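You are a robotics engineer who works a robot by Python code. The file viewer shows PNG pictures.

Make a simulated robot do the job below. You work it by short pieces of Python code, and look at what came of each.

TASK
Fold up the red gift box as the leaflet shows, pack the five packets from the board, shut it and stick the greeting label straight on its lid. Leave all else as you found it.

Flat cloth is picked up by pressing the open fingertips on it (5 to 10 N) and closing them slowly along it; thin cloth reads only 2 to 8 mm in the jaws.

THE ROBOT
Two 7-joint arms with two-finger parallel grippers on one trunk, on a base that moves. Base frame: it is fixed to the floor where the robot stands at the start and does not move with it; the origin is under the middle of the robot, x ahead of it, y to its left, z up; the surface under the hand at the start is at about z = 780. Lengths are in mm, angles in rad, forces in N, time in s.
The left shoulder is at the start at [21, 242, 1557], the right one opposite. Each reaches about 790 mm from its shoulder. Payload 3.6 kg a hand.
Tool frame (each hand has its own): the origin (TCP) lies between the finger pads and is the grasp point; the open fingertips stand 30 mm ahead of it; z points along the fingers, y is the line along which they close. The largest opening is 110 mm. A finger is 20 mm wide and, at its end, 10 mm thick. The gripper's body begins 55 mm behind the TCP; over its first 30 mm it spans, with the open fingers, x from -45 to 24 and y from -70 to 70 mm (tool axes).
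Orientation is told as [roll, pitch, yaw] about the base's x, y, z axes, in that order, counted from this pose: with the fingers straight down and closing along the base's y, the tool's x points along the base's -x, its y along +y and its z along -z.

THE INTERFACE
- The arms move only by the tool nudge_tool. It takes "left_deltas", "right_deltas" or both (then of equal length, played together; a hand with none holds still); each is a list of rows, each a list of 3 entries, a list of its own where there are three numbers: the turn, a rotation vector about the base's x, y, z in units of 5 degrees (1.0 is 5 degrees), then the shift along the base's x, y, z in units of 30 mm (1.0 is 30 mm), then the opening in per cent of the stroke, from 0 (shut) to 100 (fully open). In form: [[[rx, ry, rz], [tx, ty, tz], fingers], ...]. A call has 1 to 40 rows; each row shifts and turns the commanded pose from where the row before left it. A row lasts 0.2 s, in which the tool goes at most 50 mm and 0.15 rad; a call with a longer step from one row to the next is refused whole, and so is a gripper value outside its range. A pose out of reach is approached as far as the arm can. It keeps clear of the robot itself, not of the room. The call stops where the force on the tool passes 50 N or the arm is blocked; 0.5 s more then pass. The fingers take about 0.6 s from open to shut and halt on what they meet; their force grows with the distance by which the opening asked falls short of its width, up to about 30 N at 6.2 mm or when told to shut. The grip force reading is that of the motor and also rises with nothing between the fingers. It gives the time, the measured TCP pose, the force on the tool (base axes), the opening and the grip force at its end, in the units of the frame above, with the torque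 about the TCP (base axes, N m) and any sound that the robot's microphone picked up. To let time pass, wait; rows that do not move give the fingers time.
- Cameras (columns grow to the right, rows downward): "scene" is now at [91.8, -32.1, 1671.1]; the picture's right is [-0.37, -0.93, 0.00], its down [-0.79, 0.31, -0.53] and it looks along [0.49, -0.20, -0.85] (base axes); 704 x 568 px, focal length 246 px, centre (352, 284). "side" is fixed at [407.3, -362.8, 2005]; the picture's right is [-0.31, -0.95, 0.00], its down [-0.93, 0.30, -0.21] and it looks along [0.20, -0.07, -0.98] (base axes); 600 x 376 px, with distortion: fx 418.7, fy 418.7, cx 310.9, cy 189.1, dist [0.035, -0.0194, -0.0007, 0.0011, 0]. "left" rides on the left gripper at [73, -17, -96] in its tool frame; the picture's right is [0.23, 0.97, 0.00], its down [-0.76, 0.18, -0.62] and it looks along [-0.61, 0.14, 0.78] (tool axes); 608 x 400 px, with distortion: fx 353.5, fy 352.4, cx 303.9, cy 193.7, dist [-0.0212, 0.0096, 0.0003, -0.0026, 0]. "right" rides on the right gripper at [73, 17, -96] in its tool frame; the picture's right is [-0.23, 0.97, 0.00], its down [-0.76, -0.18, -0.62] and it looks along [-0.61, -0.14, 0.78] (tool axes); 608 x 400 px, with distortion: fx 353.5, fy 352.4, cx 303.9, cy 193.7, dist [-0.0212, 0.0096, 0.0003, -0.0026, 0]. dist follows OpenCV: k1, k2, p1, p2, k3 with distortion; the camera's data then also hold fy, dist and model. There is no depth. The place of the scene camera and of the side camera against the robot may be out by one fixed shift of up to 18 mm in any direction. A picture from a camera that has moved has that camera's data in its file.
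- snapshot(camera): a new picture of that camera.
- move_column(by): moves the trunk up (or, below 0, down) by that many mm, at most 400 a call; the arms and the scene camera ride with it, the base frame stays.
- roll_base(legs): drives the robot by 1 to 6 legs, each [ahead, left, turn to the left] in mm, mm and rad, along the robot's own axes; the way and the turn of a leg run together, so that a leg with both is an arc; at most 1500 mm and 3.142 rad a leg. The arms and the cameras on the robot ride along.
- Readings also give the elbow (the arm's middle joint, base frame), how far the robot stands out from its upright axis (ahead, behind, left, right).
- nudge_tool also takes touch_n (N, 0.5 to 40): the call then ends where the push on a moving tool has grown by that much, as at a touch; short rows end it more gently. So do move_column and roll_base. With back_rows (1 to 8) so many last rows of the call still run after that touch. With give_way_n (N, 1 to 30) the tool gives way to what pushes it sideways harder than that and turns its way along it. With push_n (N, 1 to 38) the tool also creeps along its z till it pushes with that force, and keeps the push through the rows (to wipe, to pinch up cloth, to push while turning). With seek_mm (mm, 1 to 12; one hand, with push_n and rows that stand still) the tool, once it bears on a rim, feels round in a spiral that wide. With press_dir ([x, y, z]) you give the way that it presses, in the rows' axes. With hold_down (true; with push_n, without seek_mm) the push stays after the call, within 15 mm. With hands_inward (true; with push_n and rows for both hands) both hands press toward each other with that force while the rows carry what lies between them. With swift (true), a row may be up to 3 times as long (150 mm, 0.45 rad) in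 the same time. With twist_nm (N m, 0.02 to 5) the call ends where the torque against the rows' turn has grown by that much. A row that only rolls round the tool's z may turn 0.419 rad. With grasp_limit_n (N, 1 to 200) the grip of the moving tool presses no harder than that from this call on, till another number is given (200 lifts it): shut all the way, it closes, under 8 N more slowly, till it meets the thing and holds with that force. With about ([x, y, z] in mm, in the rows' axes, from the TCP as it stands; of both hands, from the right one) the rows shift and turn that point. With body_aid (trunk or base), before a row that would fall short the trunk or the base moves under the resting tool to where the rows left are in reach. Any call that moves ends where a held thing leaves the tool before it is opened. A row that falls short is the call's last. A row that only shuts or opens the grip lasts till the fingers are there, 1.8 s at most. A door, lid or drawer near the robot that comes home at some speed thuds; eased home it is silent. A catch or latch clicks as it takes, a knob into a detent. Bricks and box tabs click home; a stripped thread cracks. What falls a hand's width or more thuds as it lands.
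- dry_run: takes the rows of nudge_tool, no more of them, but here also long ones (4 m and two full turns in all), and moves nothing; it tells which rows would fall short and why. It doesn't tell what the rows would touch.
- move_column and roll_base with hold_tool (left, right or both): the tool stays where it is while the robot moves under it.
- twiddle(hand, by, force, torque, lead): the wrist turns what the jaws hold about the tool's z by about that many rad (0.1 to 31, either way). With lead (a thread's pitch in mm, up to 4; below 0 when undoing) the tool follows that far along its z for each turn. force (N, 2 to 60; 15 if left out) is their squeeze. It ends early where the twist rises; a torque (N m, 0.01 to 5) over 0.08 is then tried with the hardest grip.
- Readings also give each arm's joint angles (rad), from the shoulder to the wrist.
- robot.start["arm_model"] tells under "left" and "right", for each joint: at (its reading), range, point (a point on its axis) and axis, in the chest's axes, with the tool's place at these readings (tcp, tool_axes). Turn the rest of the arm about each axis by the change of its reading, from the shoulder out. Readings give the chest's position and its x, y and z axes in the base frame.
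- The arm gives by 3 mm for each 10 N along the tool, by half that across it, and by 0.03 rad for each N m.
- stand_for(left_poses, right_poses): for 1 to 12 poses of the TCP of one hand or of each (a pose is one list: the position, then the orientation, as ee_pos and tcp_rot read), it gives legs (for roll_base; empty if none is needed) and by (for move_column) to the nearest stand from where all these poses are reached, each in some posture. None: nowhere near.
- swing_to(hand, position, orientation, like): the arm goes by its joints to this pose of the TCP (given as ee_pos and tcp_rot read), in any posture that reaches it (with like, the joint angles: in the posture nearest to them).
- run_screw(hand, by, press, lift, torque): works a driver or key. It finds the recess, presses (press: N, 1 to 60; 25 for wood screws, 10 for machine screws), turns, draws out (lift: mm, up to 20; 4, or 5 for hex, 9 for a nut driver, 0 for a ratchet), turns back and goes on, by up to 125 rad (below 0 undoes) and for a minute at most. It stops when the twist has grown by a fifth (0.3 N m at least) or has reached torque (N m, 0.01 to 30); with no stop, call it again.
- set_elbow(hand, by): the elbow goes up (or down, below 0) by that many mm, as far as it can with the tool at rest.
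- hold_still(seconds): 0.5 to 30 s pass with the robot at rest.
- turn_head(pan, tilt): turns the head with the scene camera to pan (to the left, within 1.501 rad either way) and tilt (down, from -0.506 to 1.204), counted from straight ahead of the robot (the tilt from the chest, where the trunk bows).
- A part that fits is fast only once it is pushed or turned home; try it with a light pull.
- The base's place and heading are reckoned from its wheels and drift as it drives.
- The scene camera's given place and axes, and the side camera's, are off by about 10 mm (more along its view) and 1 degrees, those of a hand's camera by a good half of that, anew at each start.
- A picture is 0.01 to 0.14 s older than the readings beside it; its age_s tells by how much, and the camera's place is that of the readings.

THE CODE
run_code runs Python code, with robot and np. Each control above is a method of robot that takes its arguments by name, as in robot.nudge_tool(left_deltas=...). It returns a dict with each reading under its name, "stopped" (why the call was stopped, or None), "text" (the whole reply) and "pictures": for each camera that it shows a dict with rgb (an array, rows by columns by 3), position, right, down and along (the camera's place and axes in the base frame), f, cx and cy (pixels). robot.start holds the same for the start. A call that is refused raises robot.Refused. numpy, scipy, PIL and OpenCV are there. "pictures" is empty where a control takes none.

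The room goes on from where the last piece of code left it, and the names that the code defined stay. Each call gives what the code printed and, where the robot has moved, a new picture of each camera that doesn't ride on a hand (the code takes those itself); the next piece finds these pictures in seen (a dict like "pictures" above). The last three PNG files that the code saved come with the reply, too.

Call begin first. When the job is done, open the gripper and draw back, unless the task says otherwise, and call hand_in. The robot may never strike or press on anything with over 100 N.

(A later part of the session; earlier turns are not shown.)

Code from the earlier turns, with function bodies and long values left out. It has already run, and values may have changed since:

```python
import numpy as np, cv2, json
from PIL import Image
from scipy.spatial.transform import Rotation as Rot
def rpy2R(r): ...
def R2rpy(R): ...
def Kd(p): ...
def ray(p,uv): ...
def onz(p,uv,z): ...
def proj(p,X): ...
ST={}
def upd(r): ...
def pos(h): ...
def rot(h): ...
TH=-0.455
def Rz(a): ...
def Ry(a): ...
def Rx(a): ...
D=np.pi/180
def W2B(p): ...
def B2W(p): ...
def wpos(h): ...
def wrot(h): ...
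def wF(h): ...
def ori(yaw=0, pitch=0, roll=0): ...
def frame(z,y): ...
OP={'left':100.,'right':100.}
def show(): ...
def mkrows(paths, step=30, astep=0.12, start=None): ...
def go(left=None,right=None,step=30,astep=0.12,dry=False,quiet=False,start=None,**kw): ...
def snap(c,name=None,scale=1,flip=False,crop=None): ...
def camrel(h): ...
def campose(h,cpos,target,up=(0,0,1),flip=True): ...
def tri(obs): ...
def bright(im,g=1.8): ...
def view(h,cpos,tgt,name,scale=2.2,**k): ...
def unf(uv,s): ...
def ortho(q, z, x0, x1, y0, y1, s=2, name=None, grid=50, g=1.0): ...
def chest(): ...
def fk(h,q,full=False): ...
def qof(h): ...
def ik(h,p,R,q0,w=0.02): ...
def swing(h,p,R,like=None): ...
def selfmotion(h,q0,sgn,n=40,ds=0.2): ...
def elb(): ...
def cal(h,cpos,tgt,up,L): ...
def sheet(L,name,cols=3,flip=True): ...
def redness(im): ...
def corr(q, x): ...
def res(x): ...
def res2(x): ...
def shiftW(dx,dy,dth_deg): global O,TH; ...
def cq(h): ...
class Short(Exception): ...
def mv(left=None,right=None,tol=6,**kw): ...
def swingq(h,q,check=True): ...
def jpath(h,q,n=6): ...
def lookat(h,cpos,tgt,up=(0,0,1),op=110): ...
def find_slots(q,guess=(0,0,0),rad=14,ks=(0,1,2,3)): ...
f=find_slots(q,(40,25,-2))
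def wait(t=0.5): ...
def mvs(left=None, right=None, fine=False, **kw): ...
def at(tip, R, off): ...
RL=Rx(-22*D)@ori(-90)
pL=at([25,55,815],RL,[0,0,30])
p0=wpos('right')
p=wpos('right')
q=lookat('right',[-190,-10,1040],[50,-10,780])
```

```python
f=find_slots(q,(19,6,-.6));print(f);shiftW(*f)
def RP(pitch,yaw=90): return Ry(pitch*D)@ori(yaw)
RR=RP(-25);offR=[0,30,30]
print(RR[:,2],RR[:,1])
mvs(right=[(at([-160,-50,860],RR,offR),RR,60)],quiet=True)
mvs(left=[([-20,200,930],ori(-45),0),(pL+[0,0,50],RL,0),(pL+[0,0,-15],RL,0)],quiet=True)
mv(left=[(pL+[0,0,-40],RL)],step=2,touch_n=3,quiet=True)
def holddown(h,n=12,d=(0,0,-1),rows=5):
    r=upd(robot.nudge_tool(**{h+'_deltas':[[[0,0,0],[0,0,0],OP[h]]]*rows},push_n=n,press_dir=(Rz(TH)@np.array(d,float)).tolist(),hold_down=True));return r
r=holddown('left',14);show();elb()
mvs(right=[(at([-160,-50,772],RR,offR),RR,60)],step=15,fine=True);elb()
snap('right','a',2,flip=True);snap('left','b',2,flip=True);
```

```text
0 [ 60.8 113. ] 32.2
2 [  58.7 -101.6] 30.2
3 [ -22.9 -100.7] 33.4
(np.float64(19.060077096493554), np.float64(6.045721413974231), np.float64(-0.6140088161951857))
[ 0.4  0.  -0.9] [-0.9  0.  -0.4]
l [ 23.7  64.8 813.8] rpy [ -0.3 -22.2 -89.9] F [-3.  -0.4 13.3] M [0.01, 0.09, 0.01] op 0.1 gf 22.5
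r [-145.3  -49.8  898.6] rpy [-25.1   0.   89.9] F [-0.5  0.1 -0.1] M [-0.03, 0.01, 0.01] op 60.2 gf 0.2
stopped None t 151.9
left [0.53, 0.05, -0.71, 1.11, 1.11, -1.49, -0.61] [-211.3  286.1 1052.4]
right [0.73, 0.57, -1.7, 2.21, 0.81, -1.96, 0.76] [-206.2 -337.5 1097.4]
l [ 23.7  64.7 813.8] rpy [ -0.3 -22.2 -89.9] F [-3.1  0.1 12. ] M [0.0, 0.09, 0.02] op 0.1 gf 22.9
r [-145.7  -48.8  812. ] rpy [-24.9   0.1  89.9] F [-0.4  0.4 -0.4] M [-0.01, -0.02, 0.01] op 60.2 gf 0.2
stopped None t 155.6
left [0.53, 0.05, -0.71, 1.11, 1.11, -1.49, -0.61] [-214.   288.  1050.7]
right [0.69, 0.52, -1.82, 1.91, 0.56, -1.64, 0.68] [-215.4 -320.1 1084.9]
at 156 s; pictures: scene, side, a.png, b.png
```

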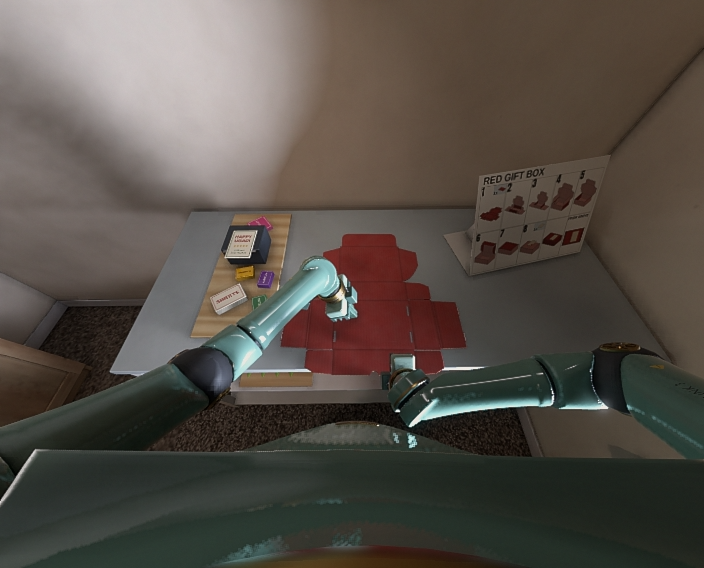

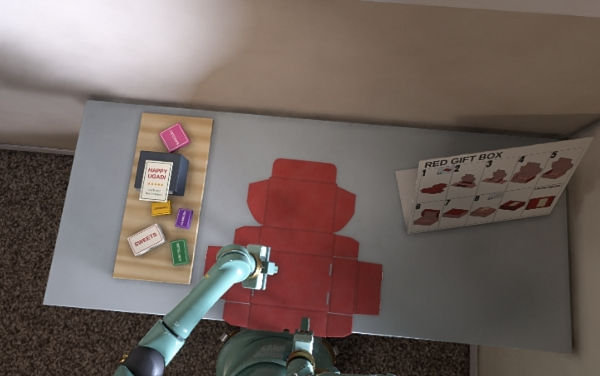

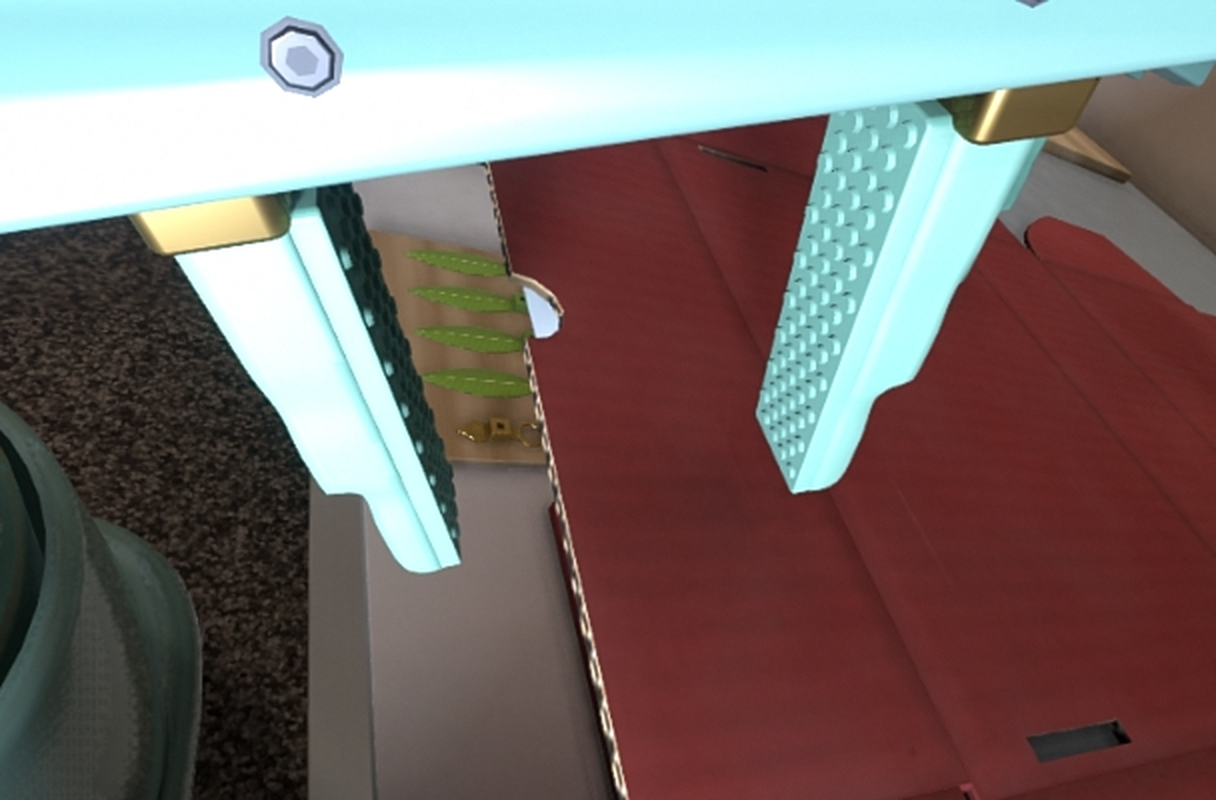

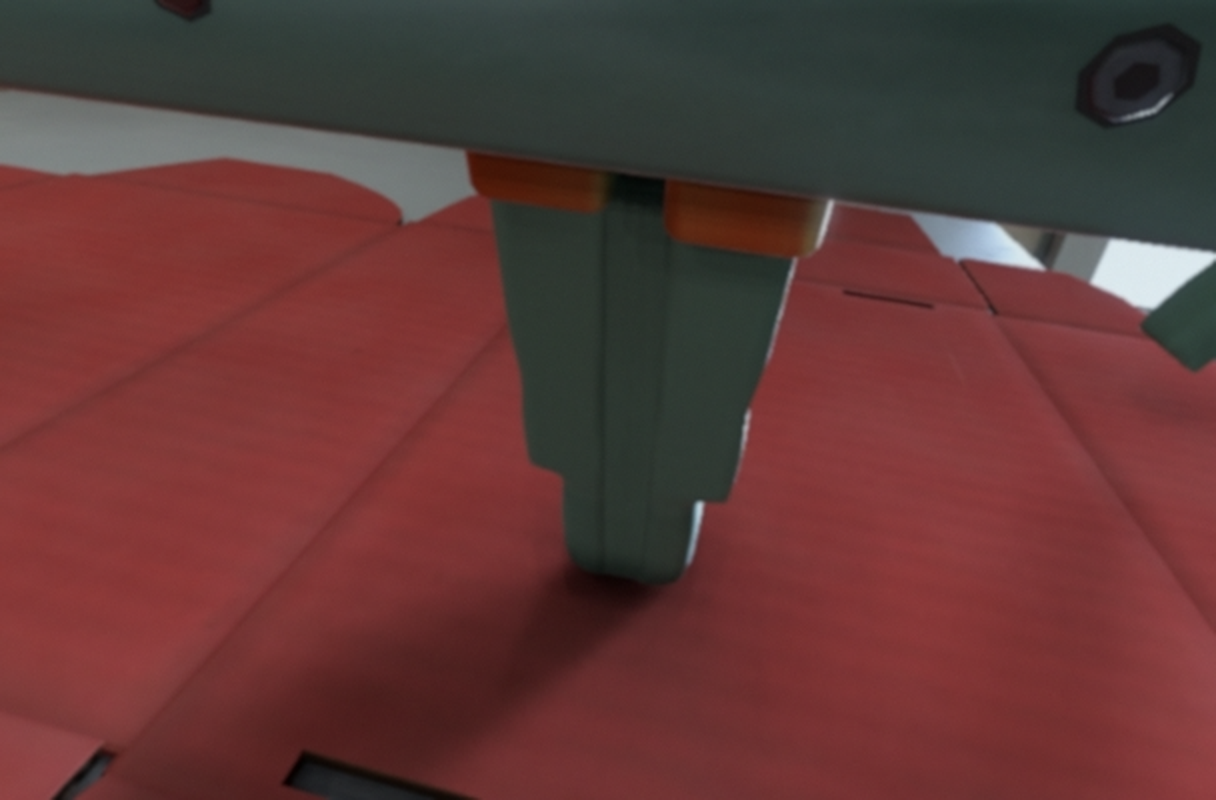

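```python
dR=RR[:,2]
def Tf(th,s=13): return np.array([-77-68*np.cos(th*D),-50,782+68*np.sin(th*D)])+s*dR
def rep(tag=''):
    print(tag,'L',wpos('left'),wF('left'),'R',wpos('right'),wF('right'),ST['stopped'])
mv(right=[(at([-148,-50,768],RR,offR),RR)],step=4,quiet=True)
mv(right=[(at(Tf(0,15)+[-1,0,0],RR,offR),RR)],step=2,quiet=True);wait(.6);rep(0)
for th in(5,10,20,30):
    mv(right=[(at(Tf(th),RR,offR),RR)],step=3,quiet=True);wait(.8);rep(th)
snap('right','a',2,flip=True);
```

```text
0 L [ 23.8  64.8 813.8] [-3.7  0.5 13.4] R [-125.4  -49.9  808.3] [-0.  -0.2  1. ] None
5 L [ 24.9  64.1 814.5] [-3.5 -0.3 12.4] R [-125.   -47.7  816.1] [-3.1 -1.3 -0.3] None
10 L [ 25.4  63.9 814.4] [-1.1  0.2 13.9] R [-123.6  -51.6  821.5] [-2.1 -0.7 -1.9] None
20 L [ 25.4  63.9 814.4] [-0.6  0.7 14.3] R [-122.9  -51.5  832.3] [-2.  -1.8 -3.1] None
30 L [ 26.2  65.2 813.8] [ 2.9  1.8 13.8] R [-116.9  -50.4  843.1] [-7.1 -4.4 -2.6] None
at 167 s; pictures: scene, side, a.png
```

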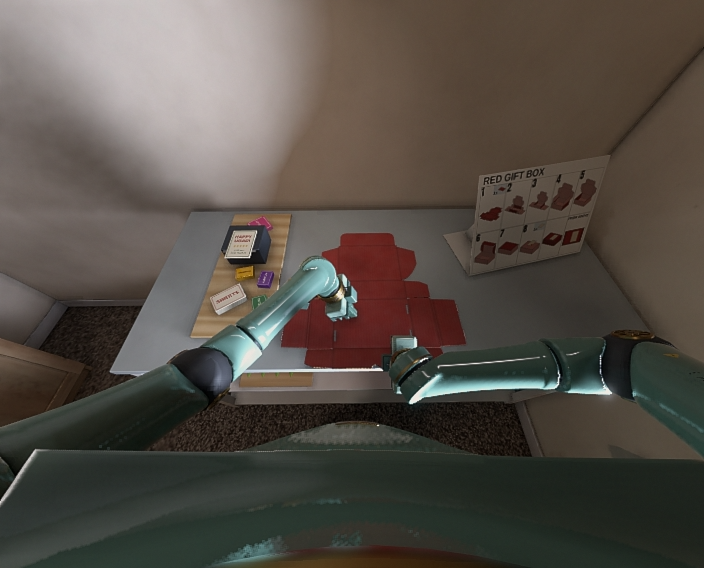

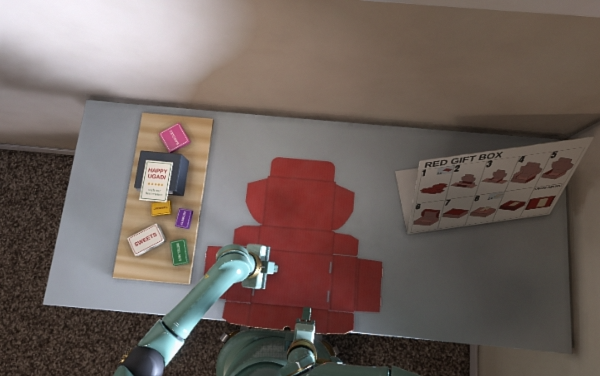

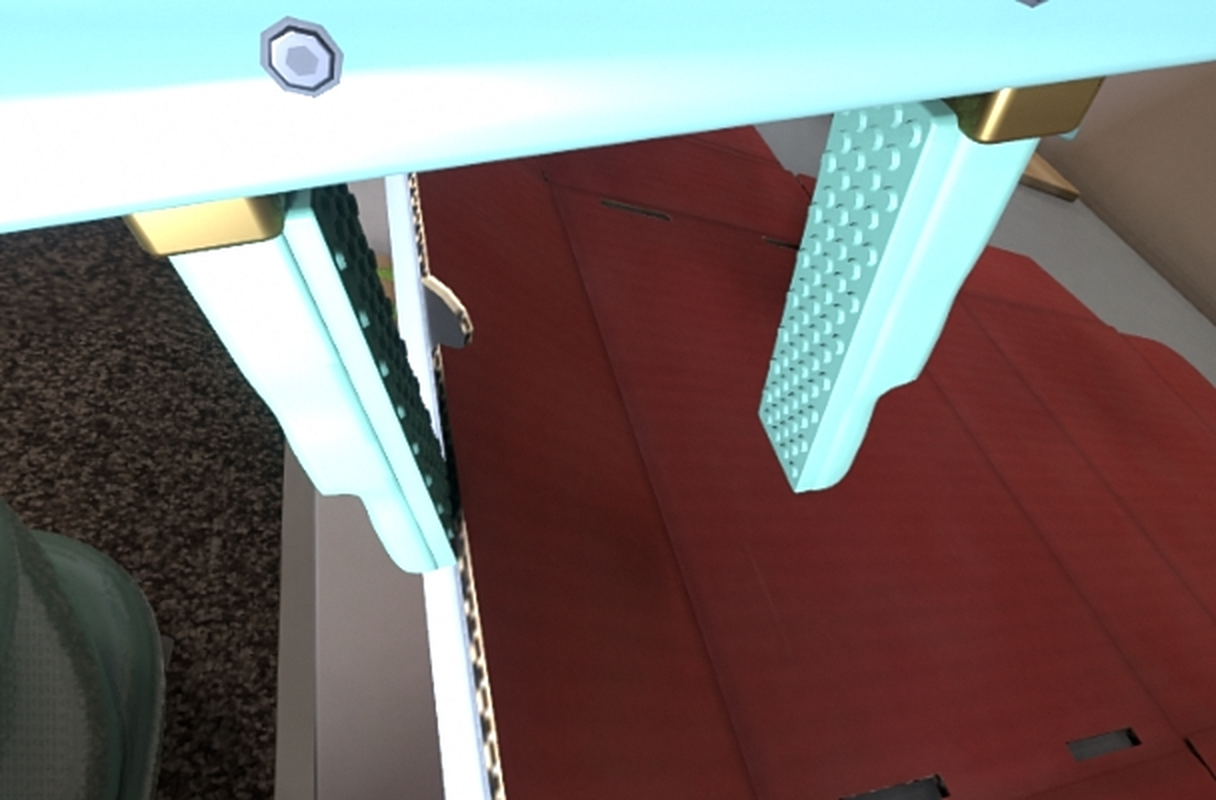

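```python
ZH=782.0
def hinge(pt,ax,deg):
    R=Rot.from_rotvec(np.array(ax,float)*deg*D).as_matrix();pt=np.array(pt,float)
    T=np.eye(4);T[:3,:3]=R;T[:3,3]=pt-R@pt;return T
A0=dict(x=0,y=0,th=0,F=0,B=0,FL=0,FR=0,BL=0,BR=0,SL=0,SR=0,PL=0,PR=0,IL=0,IR=0,Lid=0,DL=0,DR=0,T=0)
def boxmodel(zoff=0,**kw):
    a=dict(A0);a.update(kw);P={}
    T0=np.eye(4);T0[:3,:3]=Rz(a['th']*D);T0[:3,3]=[a['x'],a['y'],ZH]
    def add(n,T,pts): P[n]=np.array([(T@np.array([x,y,zoff,1]))[:3] for x,y in pts])
    add('floor',T0,[(-77,-112.5),(77,-112.5),(77,112.5),(-77,112.5)])
    for sx in(-1,1):
        for sy in(-1,1): add('slot%d%d'%(sx,sy),T0,[(sx*24.5,sy*104.8),(sx*56.5,sy*104.8),(sx*56.5,sy*109.2),(sx*24.5,sy*109.2)])
    TF=T0@hinge([-77,0,0],[0,1,0],a['F']);TB=T0@hinge([77,0,0],[0,-1,0],a['B'])
    add('F',TF,[(-77,-110),(-145,-110),(-145,-11),(-135,-5),(-135,5),(-145,11),(-145,110),(-77,110)]);add('B',TB,[(77,-110),(145,-110),(145,110),(77,110)])
    TLid=TB@hinge([145,0,0],[0,-1,0],a['Lid']);add('Lid',TLid,[(145,-103),(296,-103),(296,103),(145,103)])
    add('T',TLid@hinge([296,0,0],[0,-1,0],a['T']),[(296,-98),(340,-98),(353,-92),(359,-78),(359,78),(353,92),(340,98),(296,98)])
    for s,n in((1,'L'),(-1,'R')):
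        for sx,m,Tp in((-1,'F',TF),(1,'B',TB)):
            add(m+n,Tp@hinge([0,s*110,0],[s,0,0],a[m+n]),[(sx*79.5,s*110),(sx*79.5,s*178),(sx*83,s*182),(sx*127,s*182),(sx*139.5,s*158),(sx*142.5,s*110)])
        TS=T0@hinge([0,s*112.5,0],[s,0,0],a['S'+n]);add('S'+n,TS,[(-78,s*112.5),(-78,s*181.5),(78,s*181.5),(78,s*112.5)])
        TP=TS@hinge([0,s*181.5,0],[s,0,0],a['P'+n]);add('P'+n,TP,[(-74,s*181.5),(-74,s*188),(74,s*188),(74,s*181.5)])
        TI=TP@hinge([0,s*188,0],[s,0,0],a['I'+n]);add('I'+n,TI,[(-74,s*188),(-71,s*254.5),(-54,s*254.5),(-53,s*257.5),(-28,s*257.5),(-27,s*254.5),(27,s*254.5),(28,s*257.5),(53,s*257.5),(54,s*254.5),(71,s*254.5),(74,s*188)])
        add('D'+n,TLid@hinge([0,s*103,0],[s,0,0],a['D'+n]),[(147,s*103),(150,s*114),(160,s*128),(177,s*141),(212,s*162),(268,s*162),(289,s*103)])
    return P
def overlay(q,name,scale=2,flip=True,only=None,crop=None,g=1,zoff=0,**kw):
    im=q['rgb'] if g==1 else bright(q['rgb'],g)
    im=cv2.resize(im,None,fx=scale,fy=scale,interpolation=cv2.INTER_CUBIC)
    for n,P in boxmodel(zoff,**kw).items():
        if only and n not in only: continue
        for i in range(len(P)):
            S=np.array([W2B(x) for x in np.linspace(P[i],P[(i+1)%len(P)],10)])
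            c=(S-q['position'])@np.array([q['right'],q['down'],q['along']]).T
            ok=(c[:,2]>15)&(np.hypot(c[:,0],c[:,1])<2*c[:,2])
            if ok.sum()>1: cv2.polylines(im,[np.int32(((proj(q,S[ok])+.5)*scale-.5)*8)],False,(255,255,0),1,cv2.LINE_AA,3)
    if crop: im=im[int(crop[1]*scale):int(crop[3]*scale),int(crop[0]*scale):int(crop[2]*scale)]
    if flip: im=im[::-1,::-1]
    if name: Image.fromarray(np.ascontiguousarray(im)).save(name+'.png')
    return im
qr=cq('right');ql=cq('left')
overlay(qr,'a',F=25,zoff=1.2);overlay(ql,'b',F=25,zoff=1.2)
ortho(qr,783.3,-160,160,-200,200,3,'c');
```

```text
at 167 s; pictures: a.png, b.png, c.png
```

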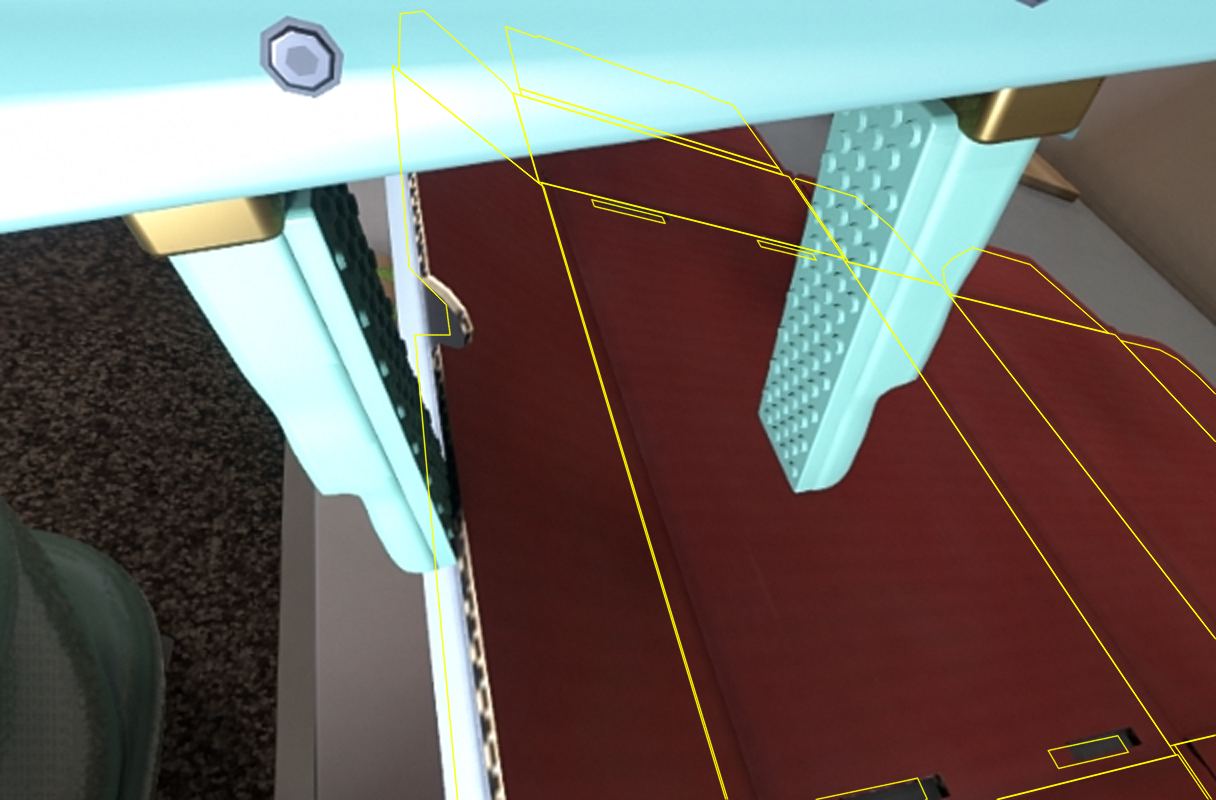

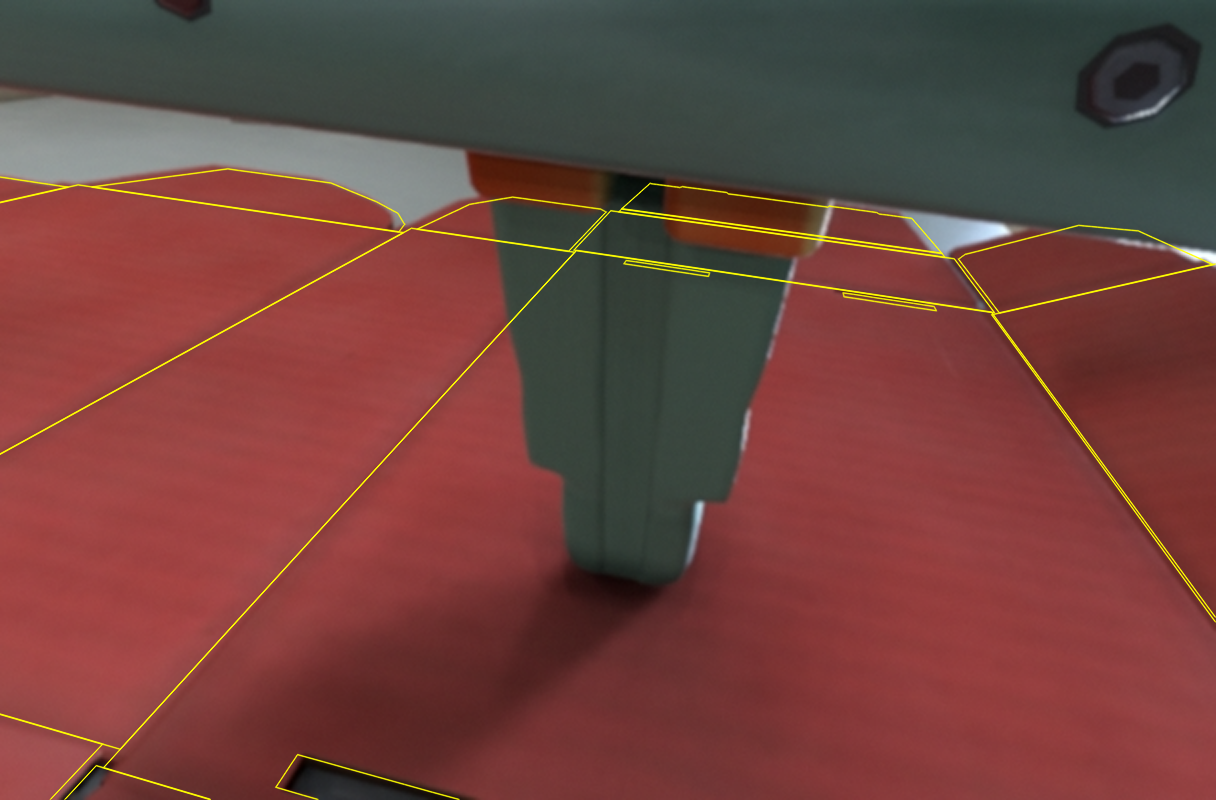

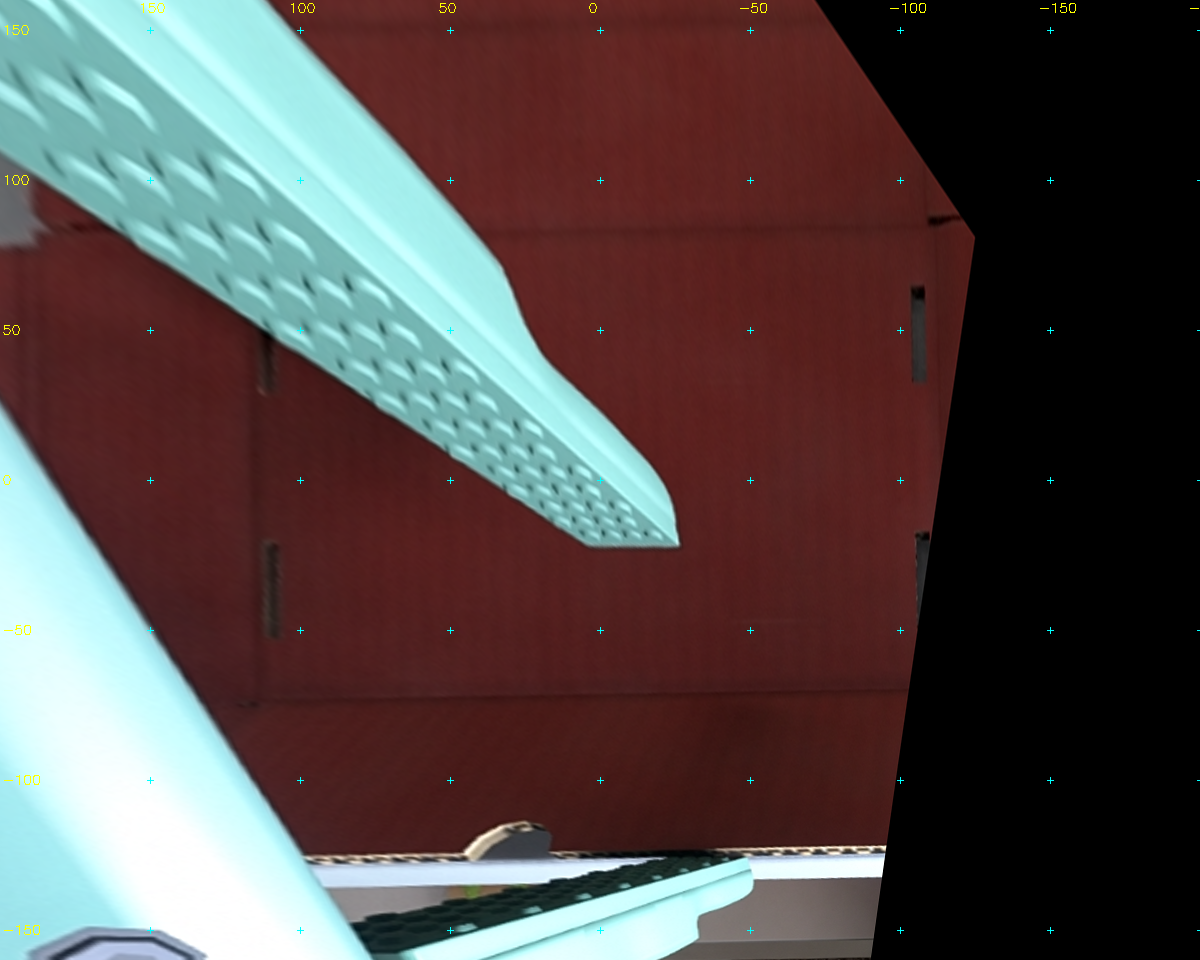

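```python
def Tf(th,s): return np.array([-71-68*np.cos(th*D),-50,782+68*np.sin(th*D)])+s*dR
for th,s_ in((32,5.4),(42,6.5),(52,8),(65,11),(80,12)):
    mv(right=[(at(Tf(th,s_),RR,offR),RR)],step=3,quiet=True);wait(.8);rep(th)
qr=cq('right');overlay(qr,'a',F=75,zoff=1.2,x=5,th=1);
```

```text
32 L [ 26.3  65.3 813.8] [ 2.1  0.5 14.3] R [-110.8  -47.3  854. ] [-3.7 -2.9 -3.1] None
42 L [ 28.6  64.8 814.1] [ 2.7 -0.4 13.5] R [-104.   -50.6  862.2] [-2.2 -0.8 -3.6] None
52 L [ 28.7  64.6 814.1] [ 4.  -0.  12.9] R [-95.4 -52.4 867.3] [-5.  -0.2  0.5] None
65 L [ 28.7  64.6 814.1] [ 4.4 -0.5 13.2] R [-81.2 -47.8 873.5] [-4.5 -0.3 -0.3] None
80 L [ 27.   63.6 814.9] [ 5.2 -0.5 15.3] R [-63.4 -49.3 878.7] [-3.  -0.9  0.3] None
at 177 s; pictures: scene, side, a.png
```

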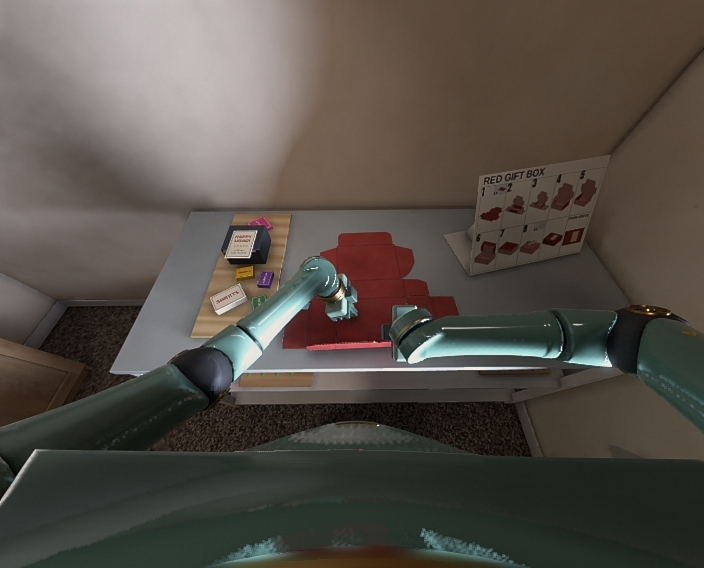

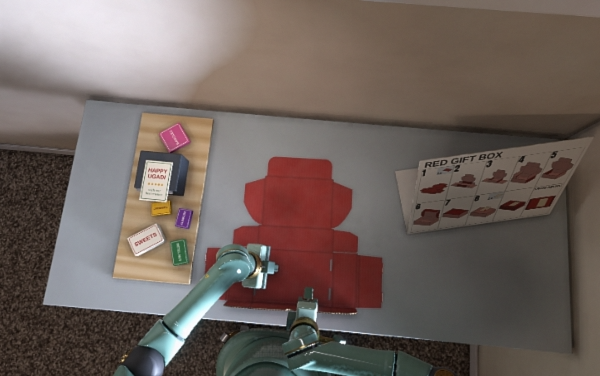

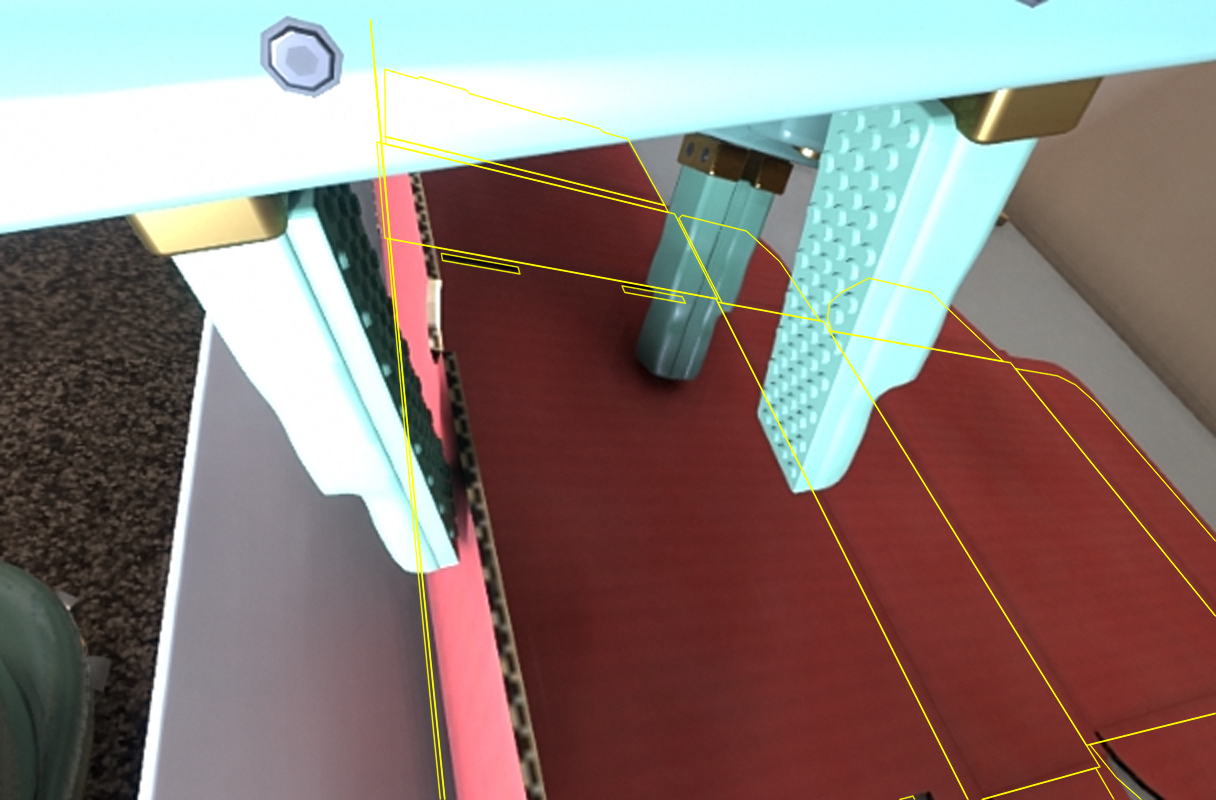

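```python
CMD={}
def go(left=None,right=None,step=30,astep=0.12,dry=False,quiet=False,start=None,meas=False,**kw):
    paths={}
    if left is not None: paths['left']=left
    if right is not None: paths['right']=right
    st={h:(B2W(CMD[h][0]),Rz(-TH)@CMD[h][1]) for h in paths if h in CMD and not meas}
    rows,op,cur=mkrows(paths,step,astep,st)
    n=len(next(iter(rows.values())))
    if dry:
        r=robot.dry_run(**{h+'_deltas':rows[h][:40] for h in rows}); print(n,r['text']); return r
    for i in range(0,n,40):
        r=upd(robot.nudge_tool(**{h+'_deltas':rows[h][i:i+40] for h in rows},**kw))
        for h in rows: OP[h]=rows[h][min(i+39,n-1)][2]
        if r['stopped'] or 'out of reach' in r['text']: break
    for h in paths:
        if r['stopped'] or 'push_n' in kw or 'give_way_n' in kw or 'out of reach' in r['text']: CMD.pop(h,None)
        else: CMD[h]=(W2B(cur[h][0]),Rz(TH)@cur[h][1])
    if not quiet:
        show()
    ex=[l for l in r['text'].split('\n') if not any(l.startswith(k) for k in('clock','left_','right_','trunk','robot x','stands','chest','head','stops so','left joints','right joints','stopped in row'))]
    if ex: print(ex)
    return r
_go=go
def mvs(left=None,right=None,fine=False,**kw):
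    quiet=kw.pop('quiet',False)
    r=mv(left=left,right=right,quiet=True,**kw)
    if not r['stopped']:
        wait(0.5)
        if fine:
            a={h:[w[-1][:2]] for h,w in(('left',left),('right',right)) if w is not None}
            mv(**a,quiet=True,meas=True);wait(0.5)
    if not quiet: show()
    return r
_sw=swing
def swing(h,p,R,like=None):
    CMD.pop(h,None);return _sw(h,p,R,like)
_hd=holddown
def holddown(h,*a,**k):
    CMD.pop(h,None);return _hd(h,*a,**k)
def Tc(th,r=56): return np.array([-71-r*np.cos(th*D)-1.5*np.sin(th*D),-50,782+r*np.sin(th*D)-1.5*np.cos(th*D)])
for th in(95,108,120):
    mv(right=[(at(Tc(th),RR,offR),RR)],step=4,quiet=True);wait(.8);rep(th)
qa=cq('right')
mv(right=[(at(Tc(100),RR,offR),RR),(at(Tc(75),RR,offR),RR)],step=5,quiet=True);wait(1);rep()
qr=cq('right');overlay(qa,'a',F=120,zoff=0,x=5,th=1);overlay(qr,'b',F=90,zoff=0,x=5,th=1);
```

```text
95 L [ 26.9  63.6 814.9] [ 5.5 -0.7 14.8] R [-51.6 -50.1 879.4] [-3.5  2.3  1.7] None
108 L [ 26.9  63.6 814.9] [ 5.2 -0.  14.8] R [-36.8 -49.1 876.9] [-2.8  1.3  4.1] None
120 L [ 26.9  63.6 814.9] [ 6.  -0.8 14.6] R [-27.1 -50.8 872.3] [-3.3  0.1  3. ] None
 L [ 26.9  63.6 814.9] [ 4.2 -0.3 15.4] R [-69.2 -52.9 877. ] [-0.4 -0.3  0.5] None
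at 186 s; pictures: scene, side, a.png, b.png
```

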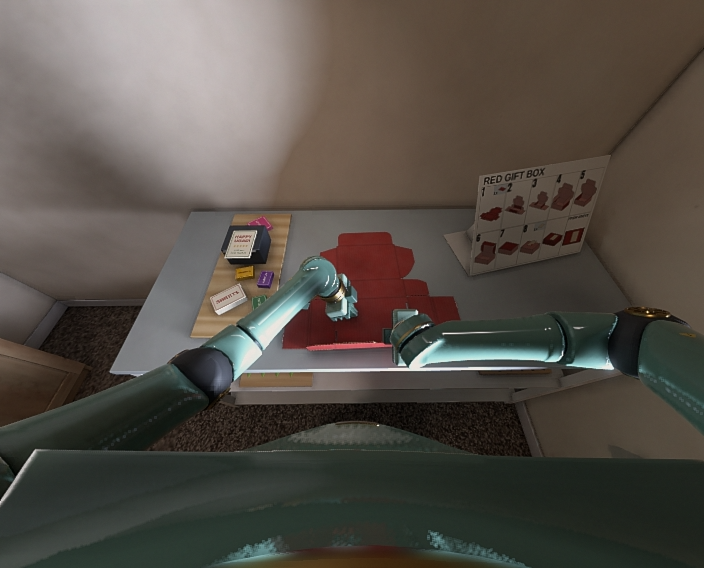

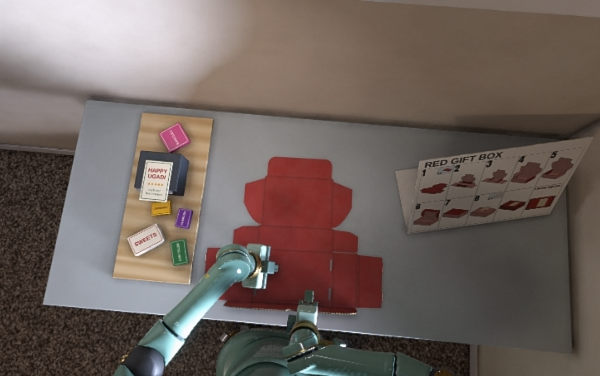

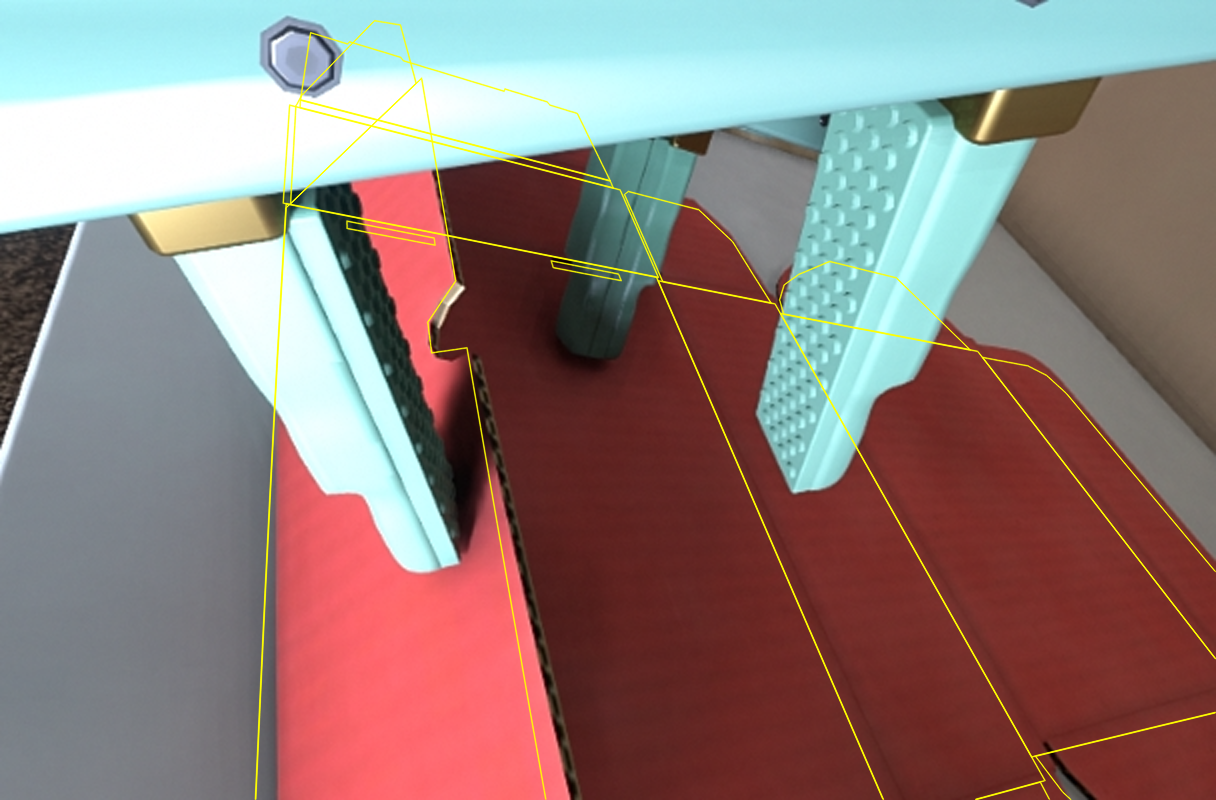

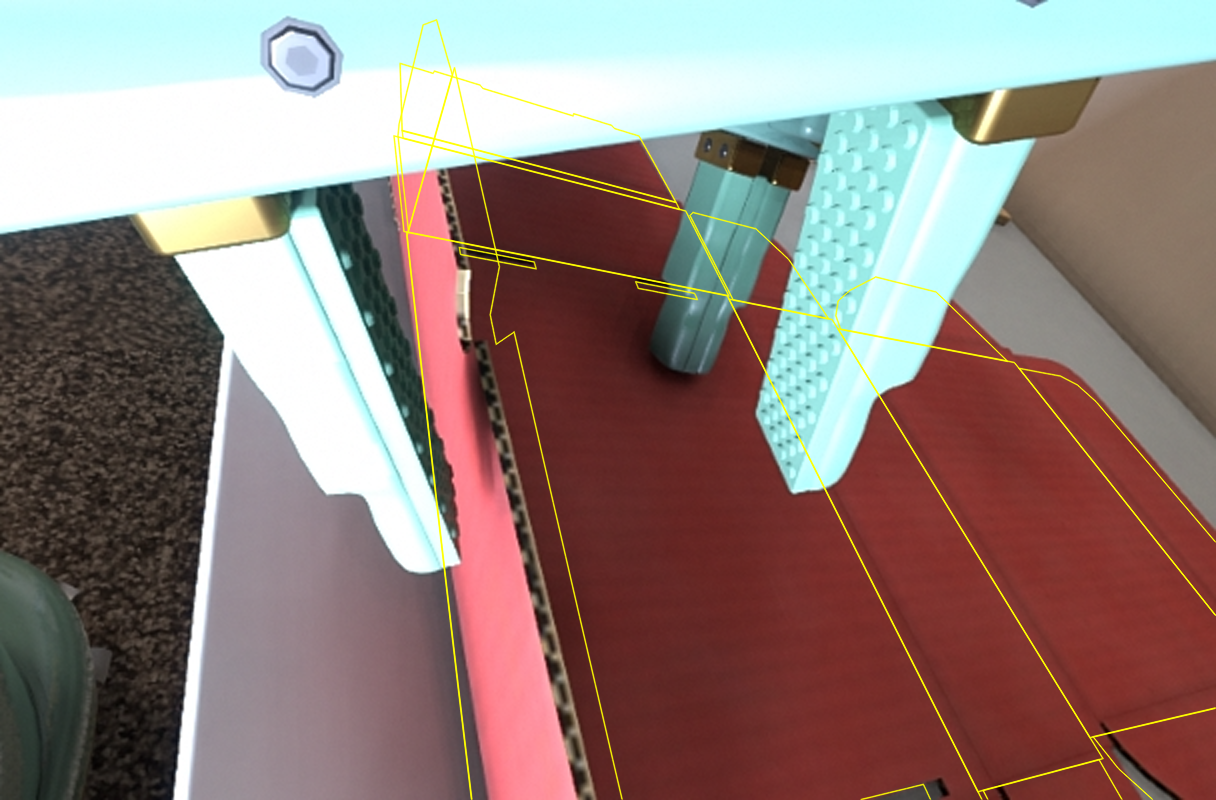

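```python
def Tc(th,r=56): return np.array([-69.5-r*np.cos(th*D)-1.5*np.sin(th*D),-50,782+r*np.sin(th*D)-1.5*np.cos(th*D)])
mv(right=[(at(Tc(t),RR,offR),RR) for t in(90,105,120,131)],step=4,quiet=True);wait(1);rep()
qa=cq('right')
mv(right=[(at(Tc(t),RR,offR),RR) for t in(115,100,75)],step=5,quiet=True);wait(1);rep()
qr=cq('right');overlay(qa,'a',F=131,zoff=0,x=6.5,th=1.3);overlay(qr,'b',F=90,zoff=0,x=6.5,th=1.3);
```

```text
L [ 26.7  63.6 814.9] [ 4.2 -0.2 14.4] R [-18.7 -51.3 866.8] [-2.5  0.3  2. ] None
 L [ 26.7  63.6 814.9] [ 4.5 -0.2 15.1] R [-68.9 -49.9 874.8] [ 0.9 -0.1  0. ] None
at 194 s; pictures: scene, side, a.png, b.png
```

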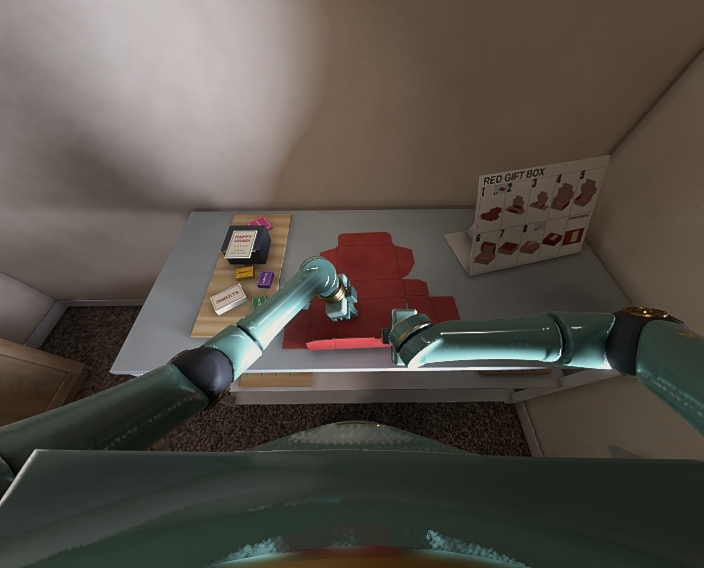

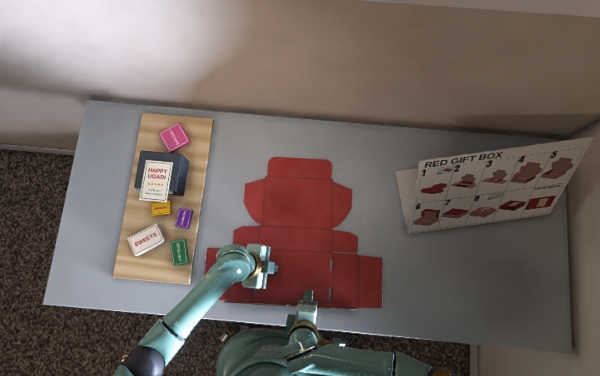

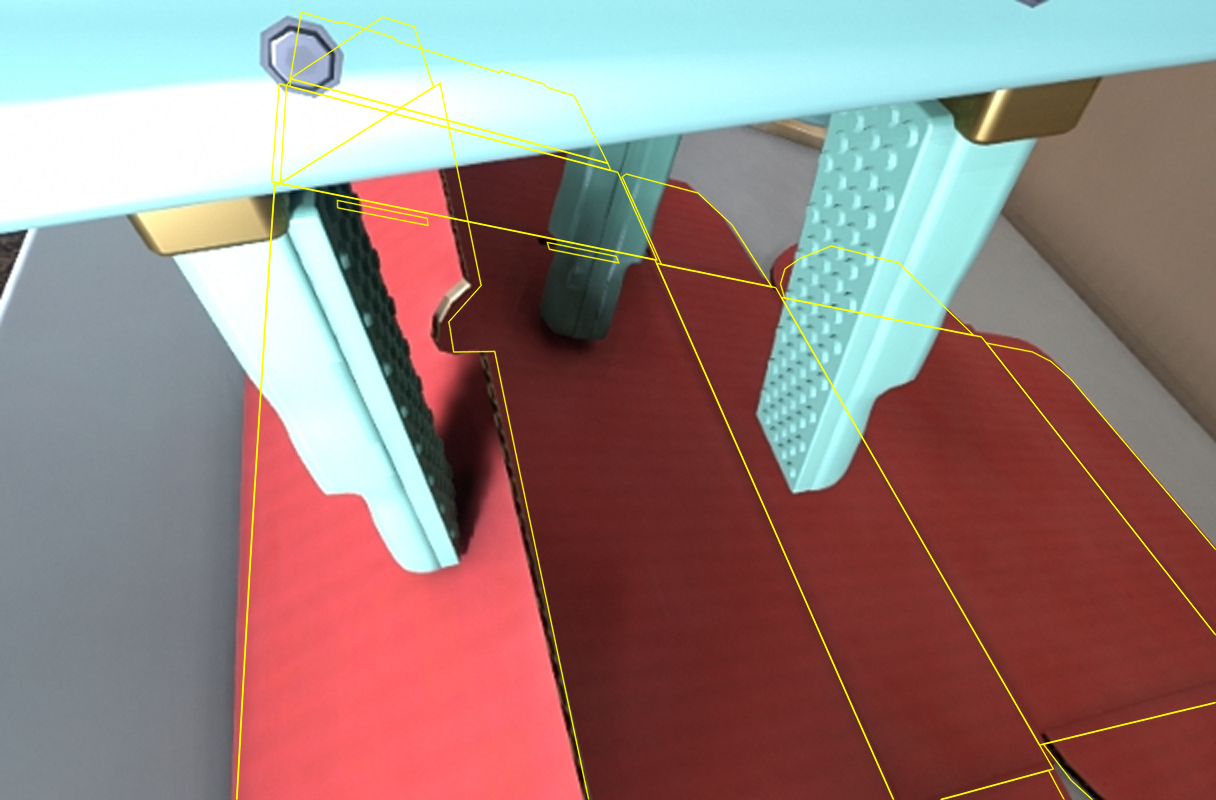

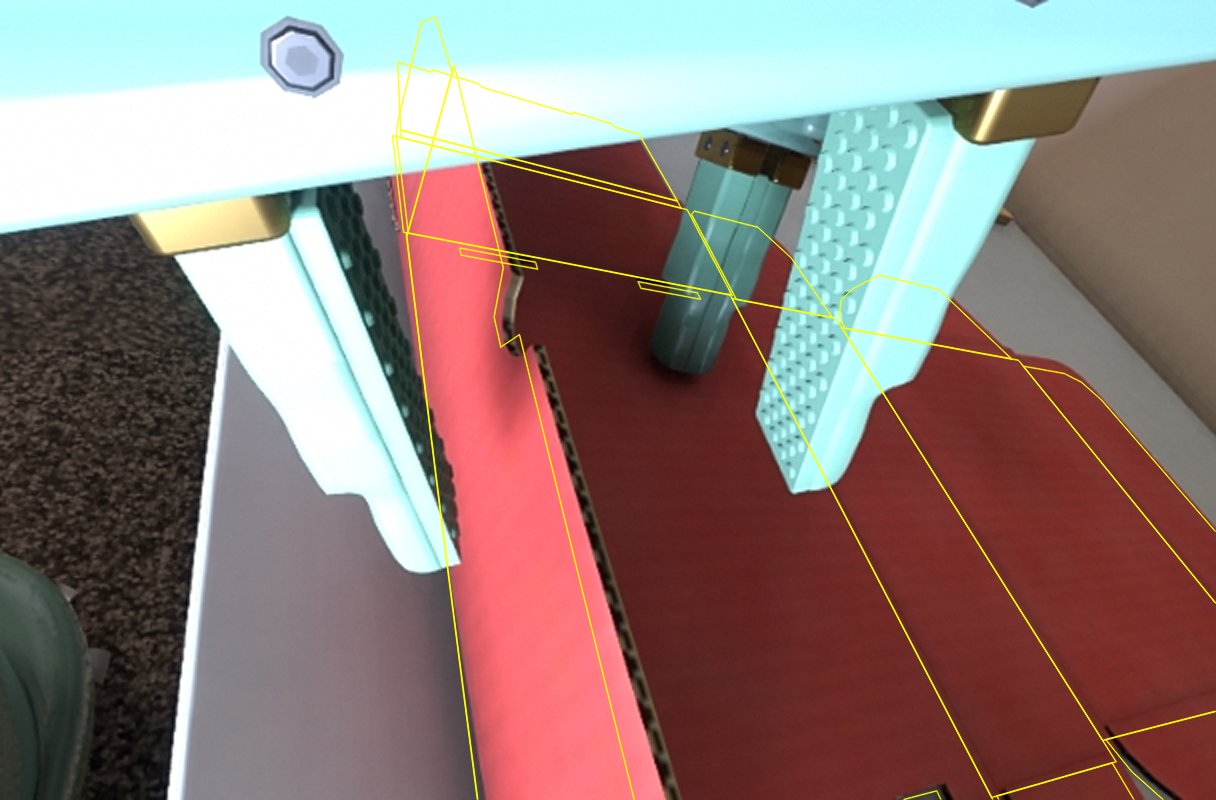

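```python
mv(right=[(wpos('right')+[0,0,70],None),([-80,-170,980],ori(45,-10),110)],quiet=True)
mv(left=[(wpos('left')+[0,15,60],None),([-40,230,980],ori(-45,-10),0)],quiet=True)
r=upd(robot.move_column(by=-100));CMD.clear();show();elb()
print(B2W(ST['chest position']),ST['chest axes'],ST['stands out'],ST['trunk travel left (down, up)'])
q=lookat('right',[-10,-240,1020],[10,10,780]);elb()
overlay(q,'a',F=94,zoff=0,x=6.5,th=1.3);
```

```text
l [-41.6 230.7 874.6] rpy [ -0.1  -9.5 -45. ] F [ 0.1  0.2 -0.3] M [-0.02, 0.0, -0.03] op 0.1 gf 22.8
r [ -79.2 -171.8  881.2] rpy [-0.5 -9.7 45.1] F [-0.3  0.4 -0.2] M [-0.01, -0.02, -0.02] op 110.0 gf 0.1
stopped None t 201.1
left [0.76, 0.84, -1.06, 2.18, 1.49, -1.85, 0.95] [-204.   507.9 1045.2]
right [0.89, 1.07, -1.27, 2.32, 1.44, -1.63, 0.91] [-226.2 -451.5 1099.6]
[-372.9   50.  1219.8] [[0.8978, -0.424, -0.1192], [0.427, 0.9042, 0.0], [0.1078, -0.0509, 0.9929]] [422.0, 319.0, 530.0, 569.0] [-333.0, 430.0]
left [0.76, 0.84, -1.06, 2.18, 1.49, -1.85, 0.95] [-204.   507.9 1045.2]
right [1.14, 0.9, -1.22, 2.05, 1.86, -1.83, -0.07] [-166.9 -419.1 1113.7]
at 204 s; pictures: scene, side, a.png
```

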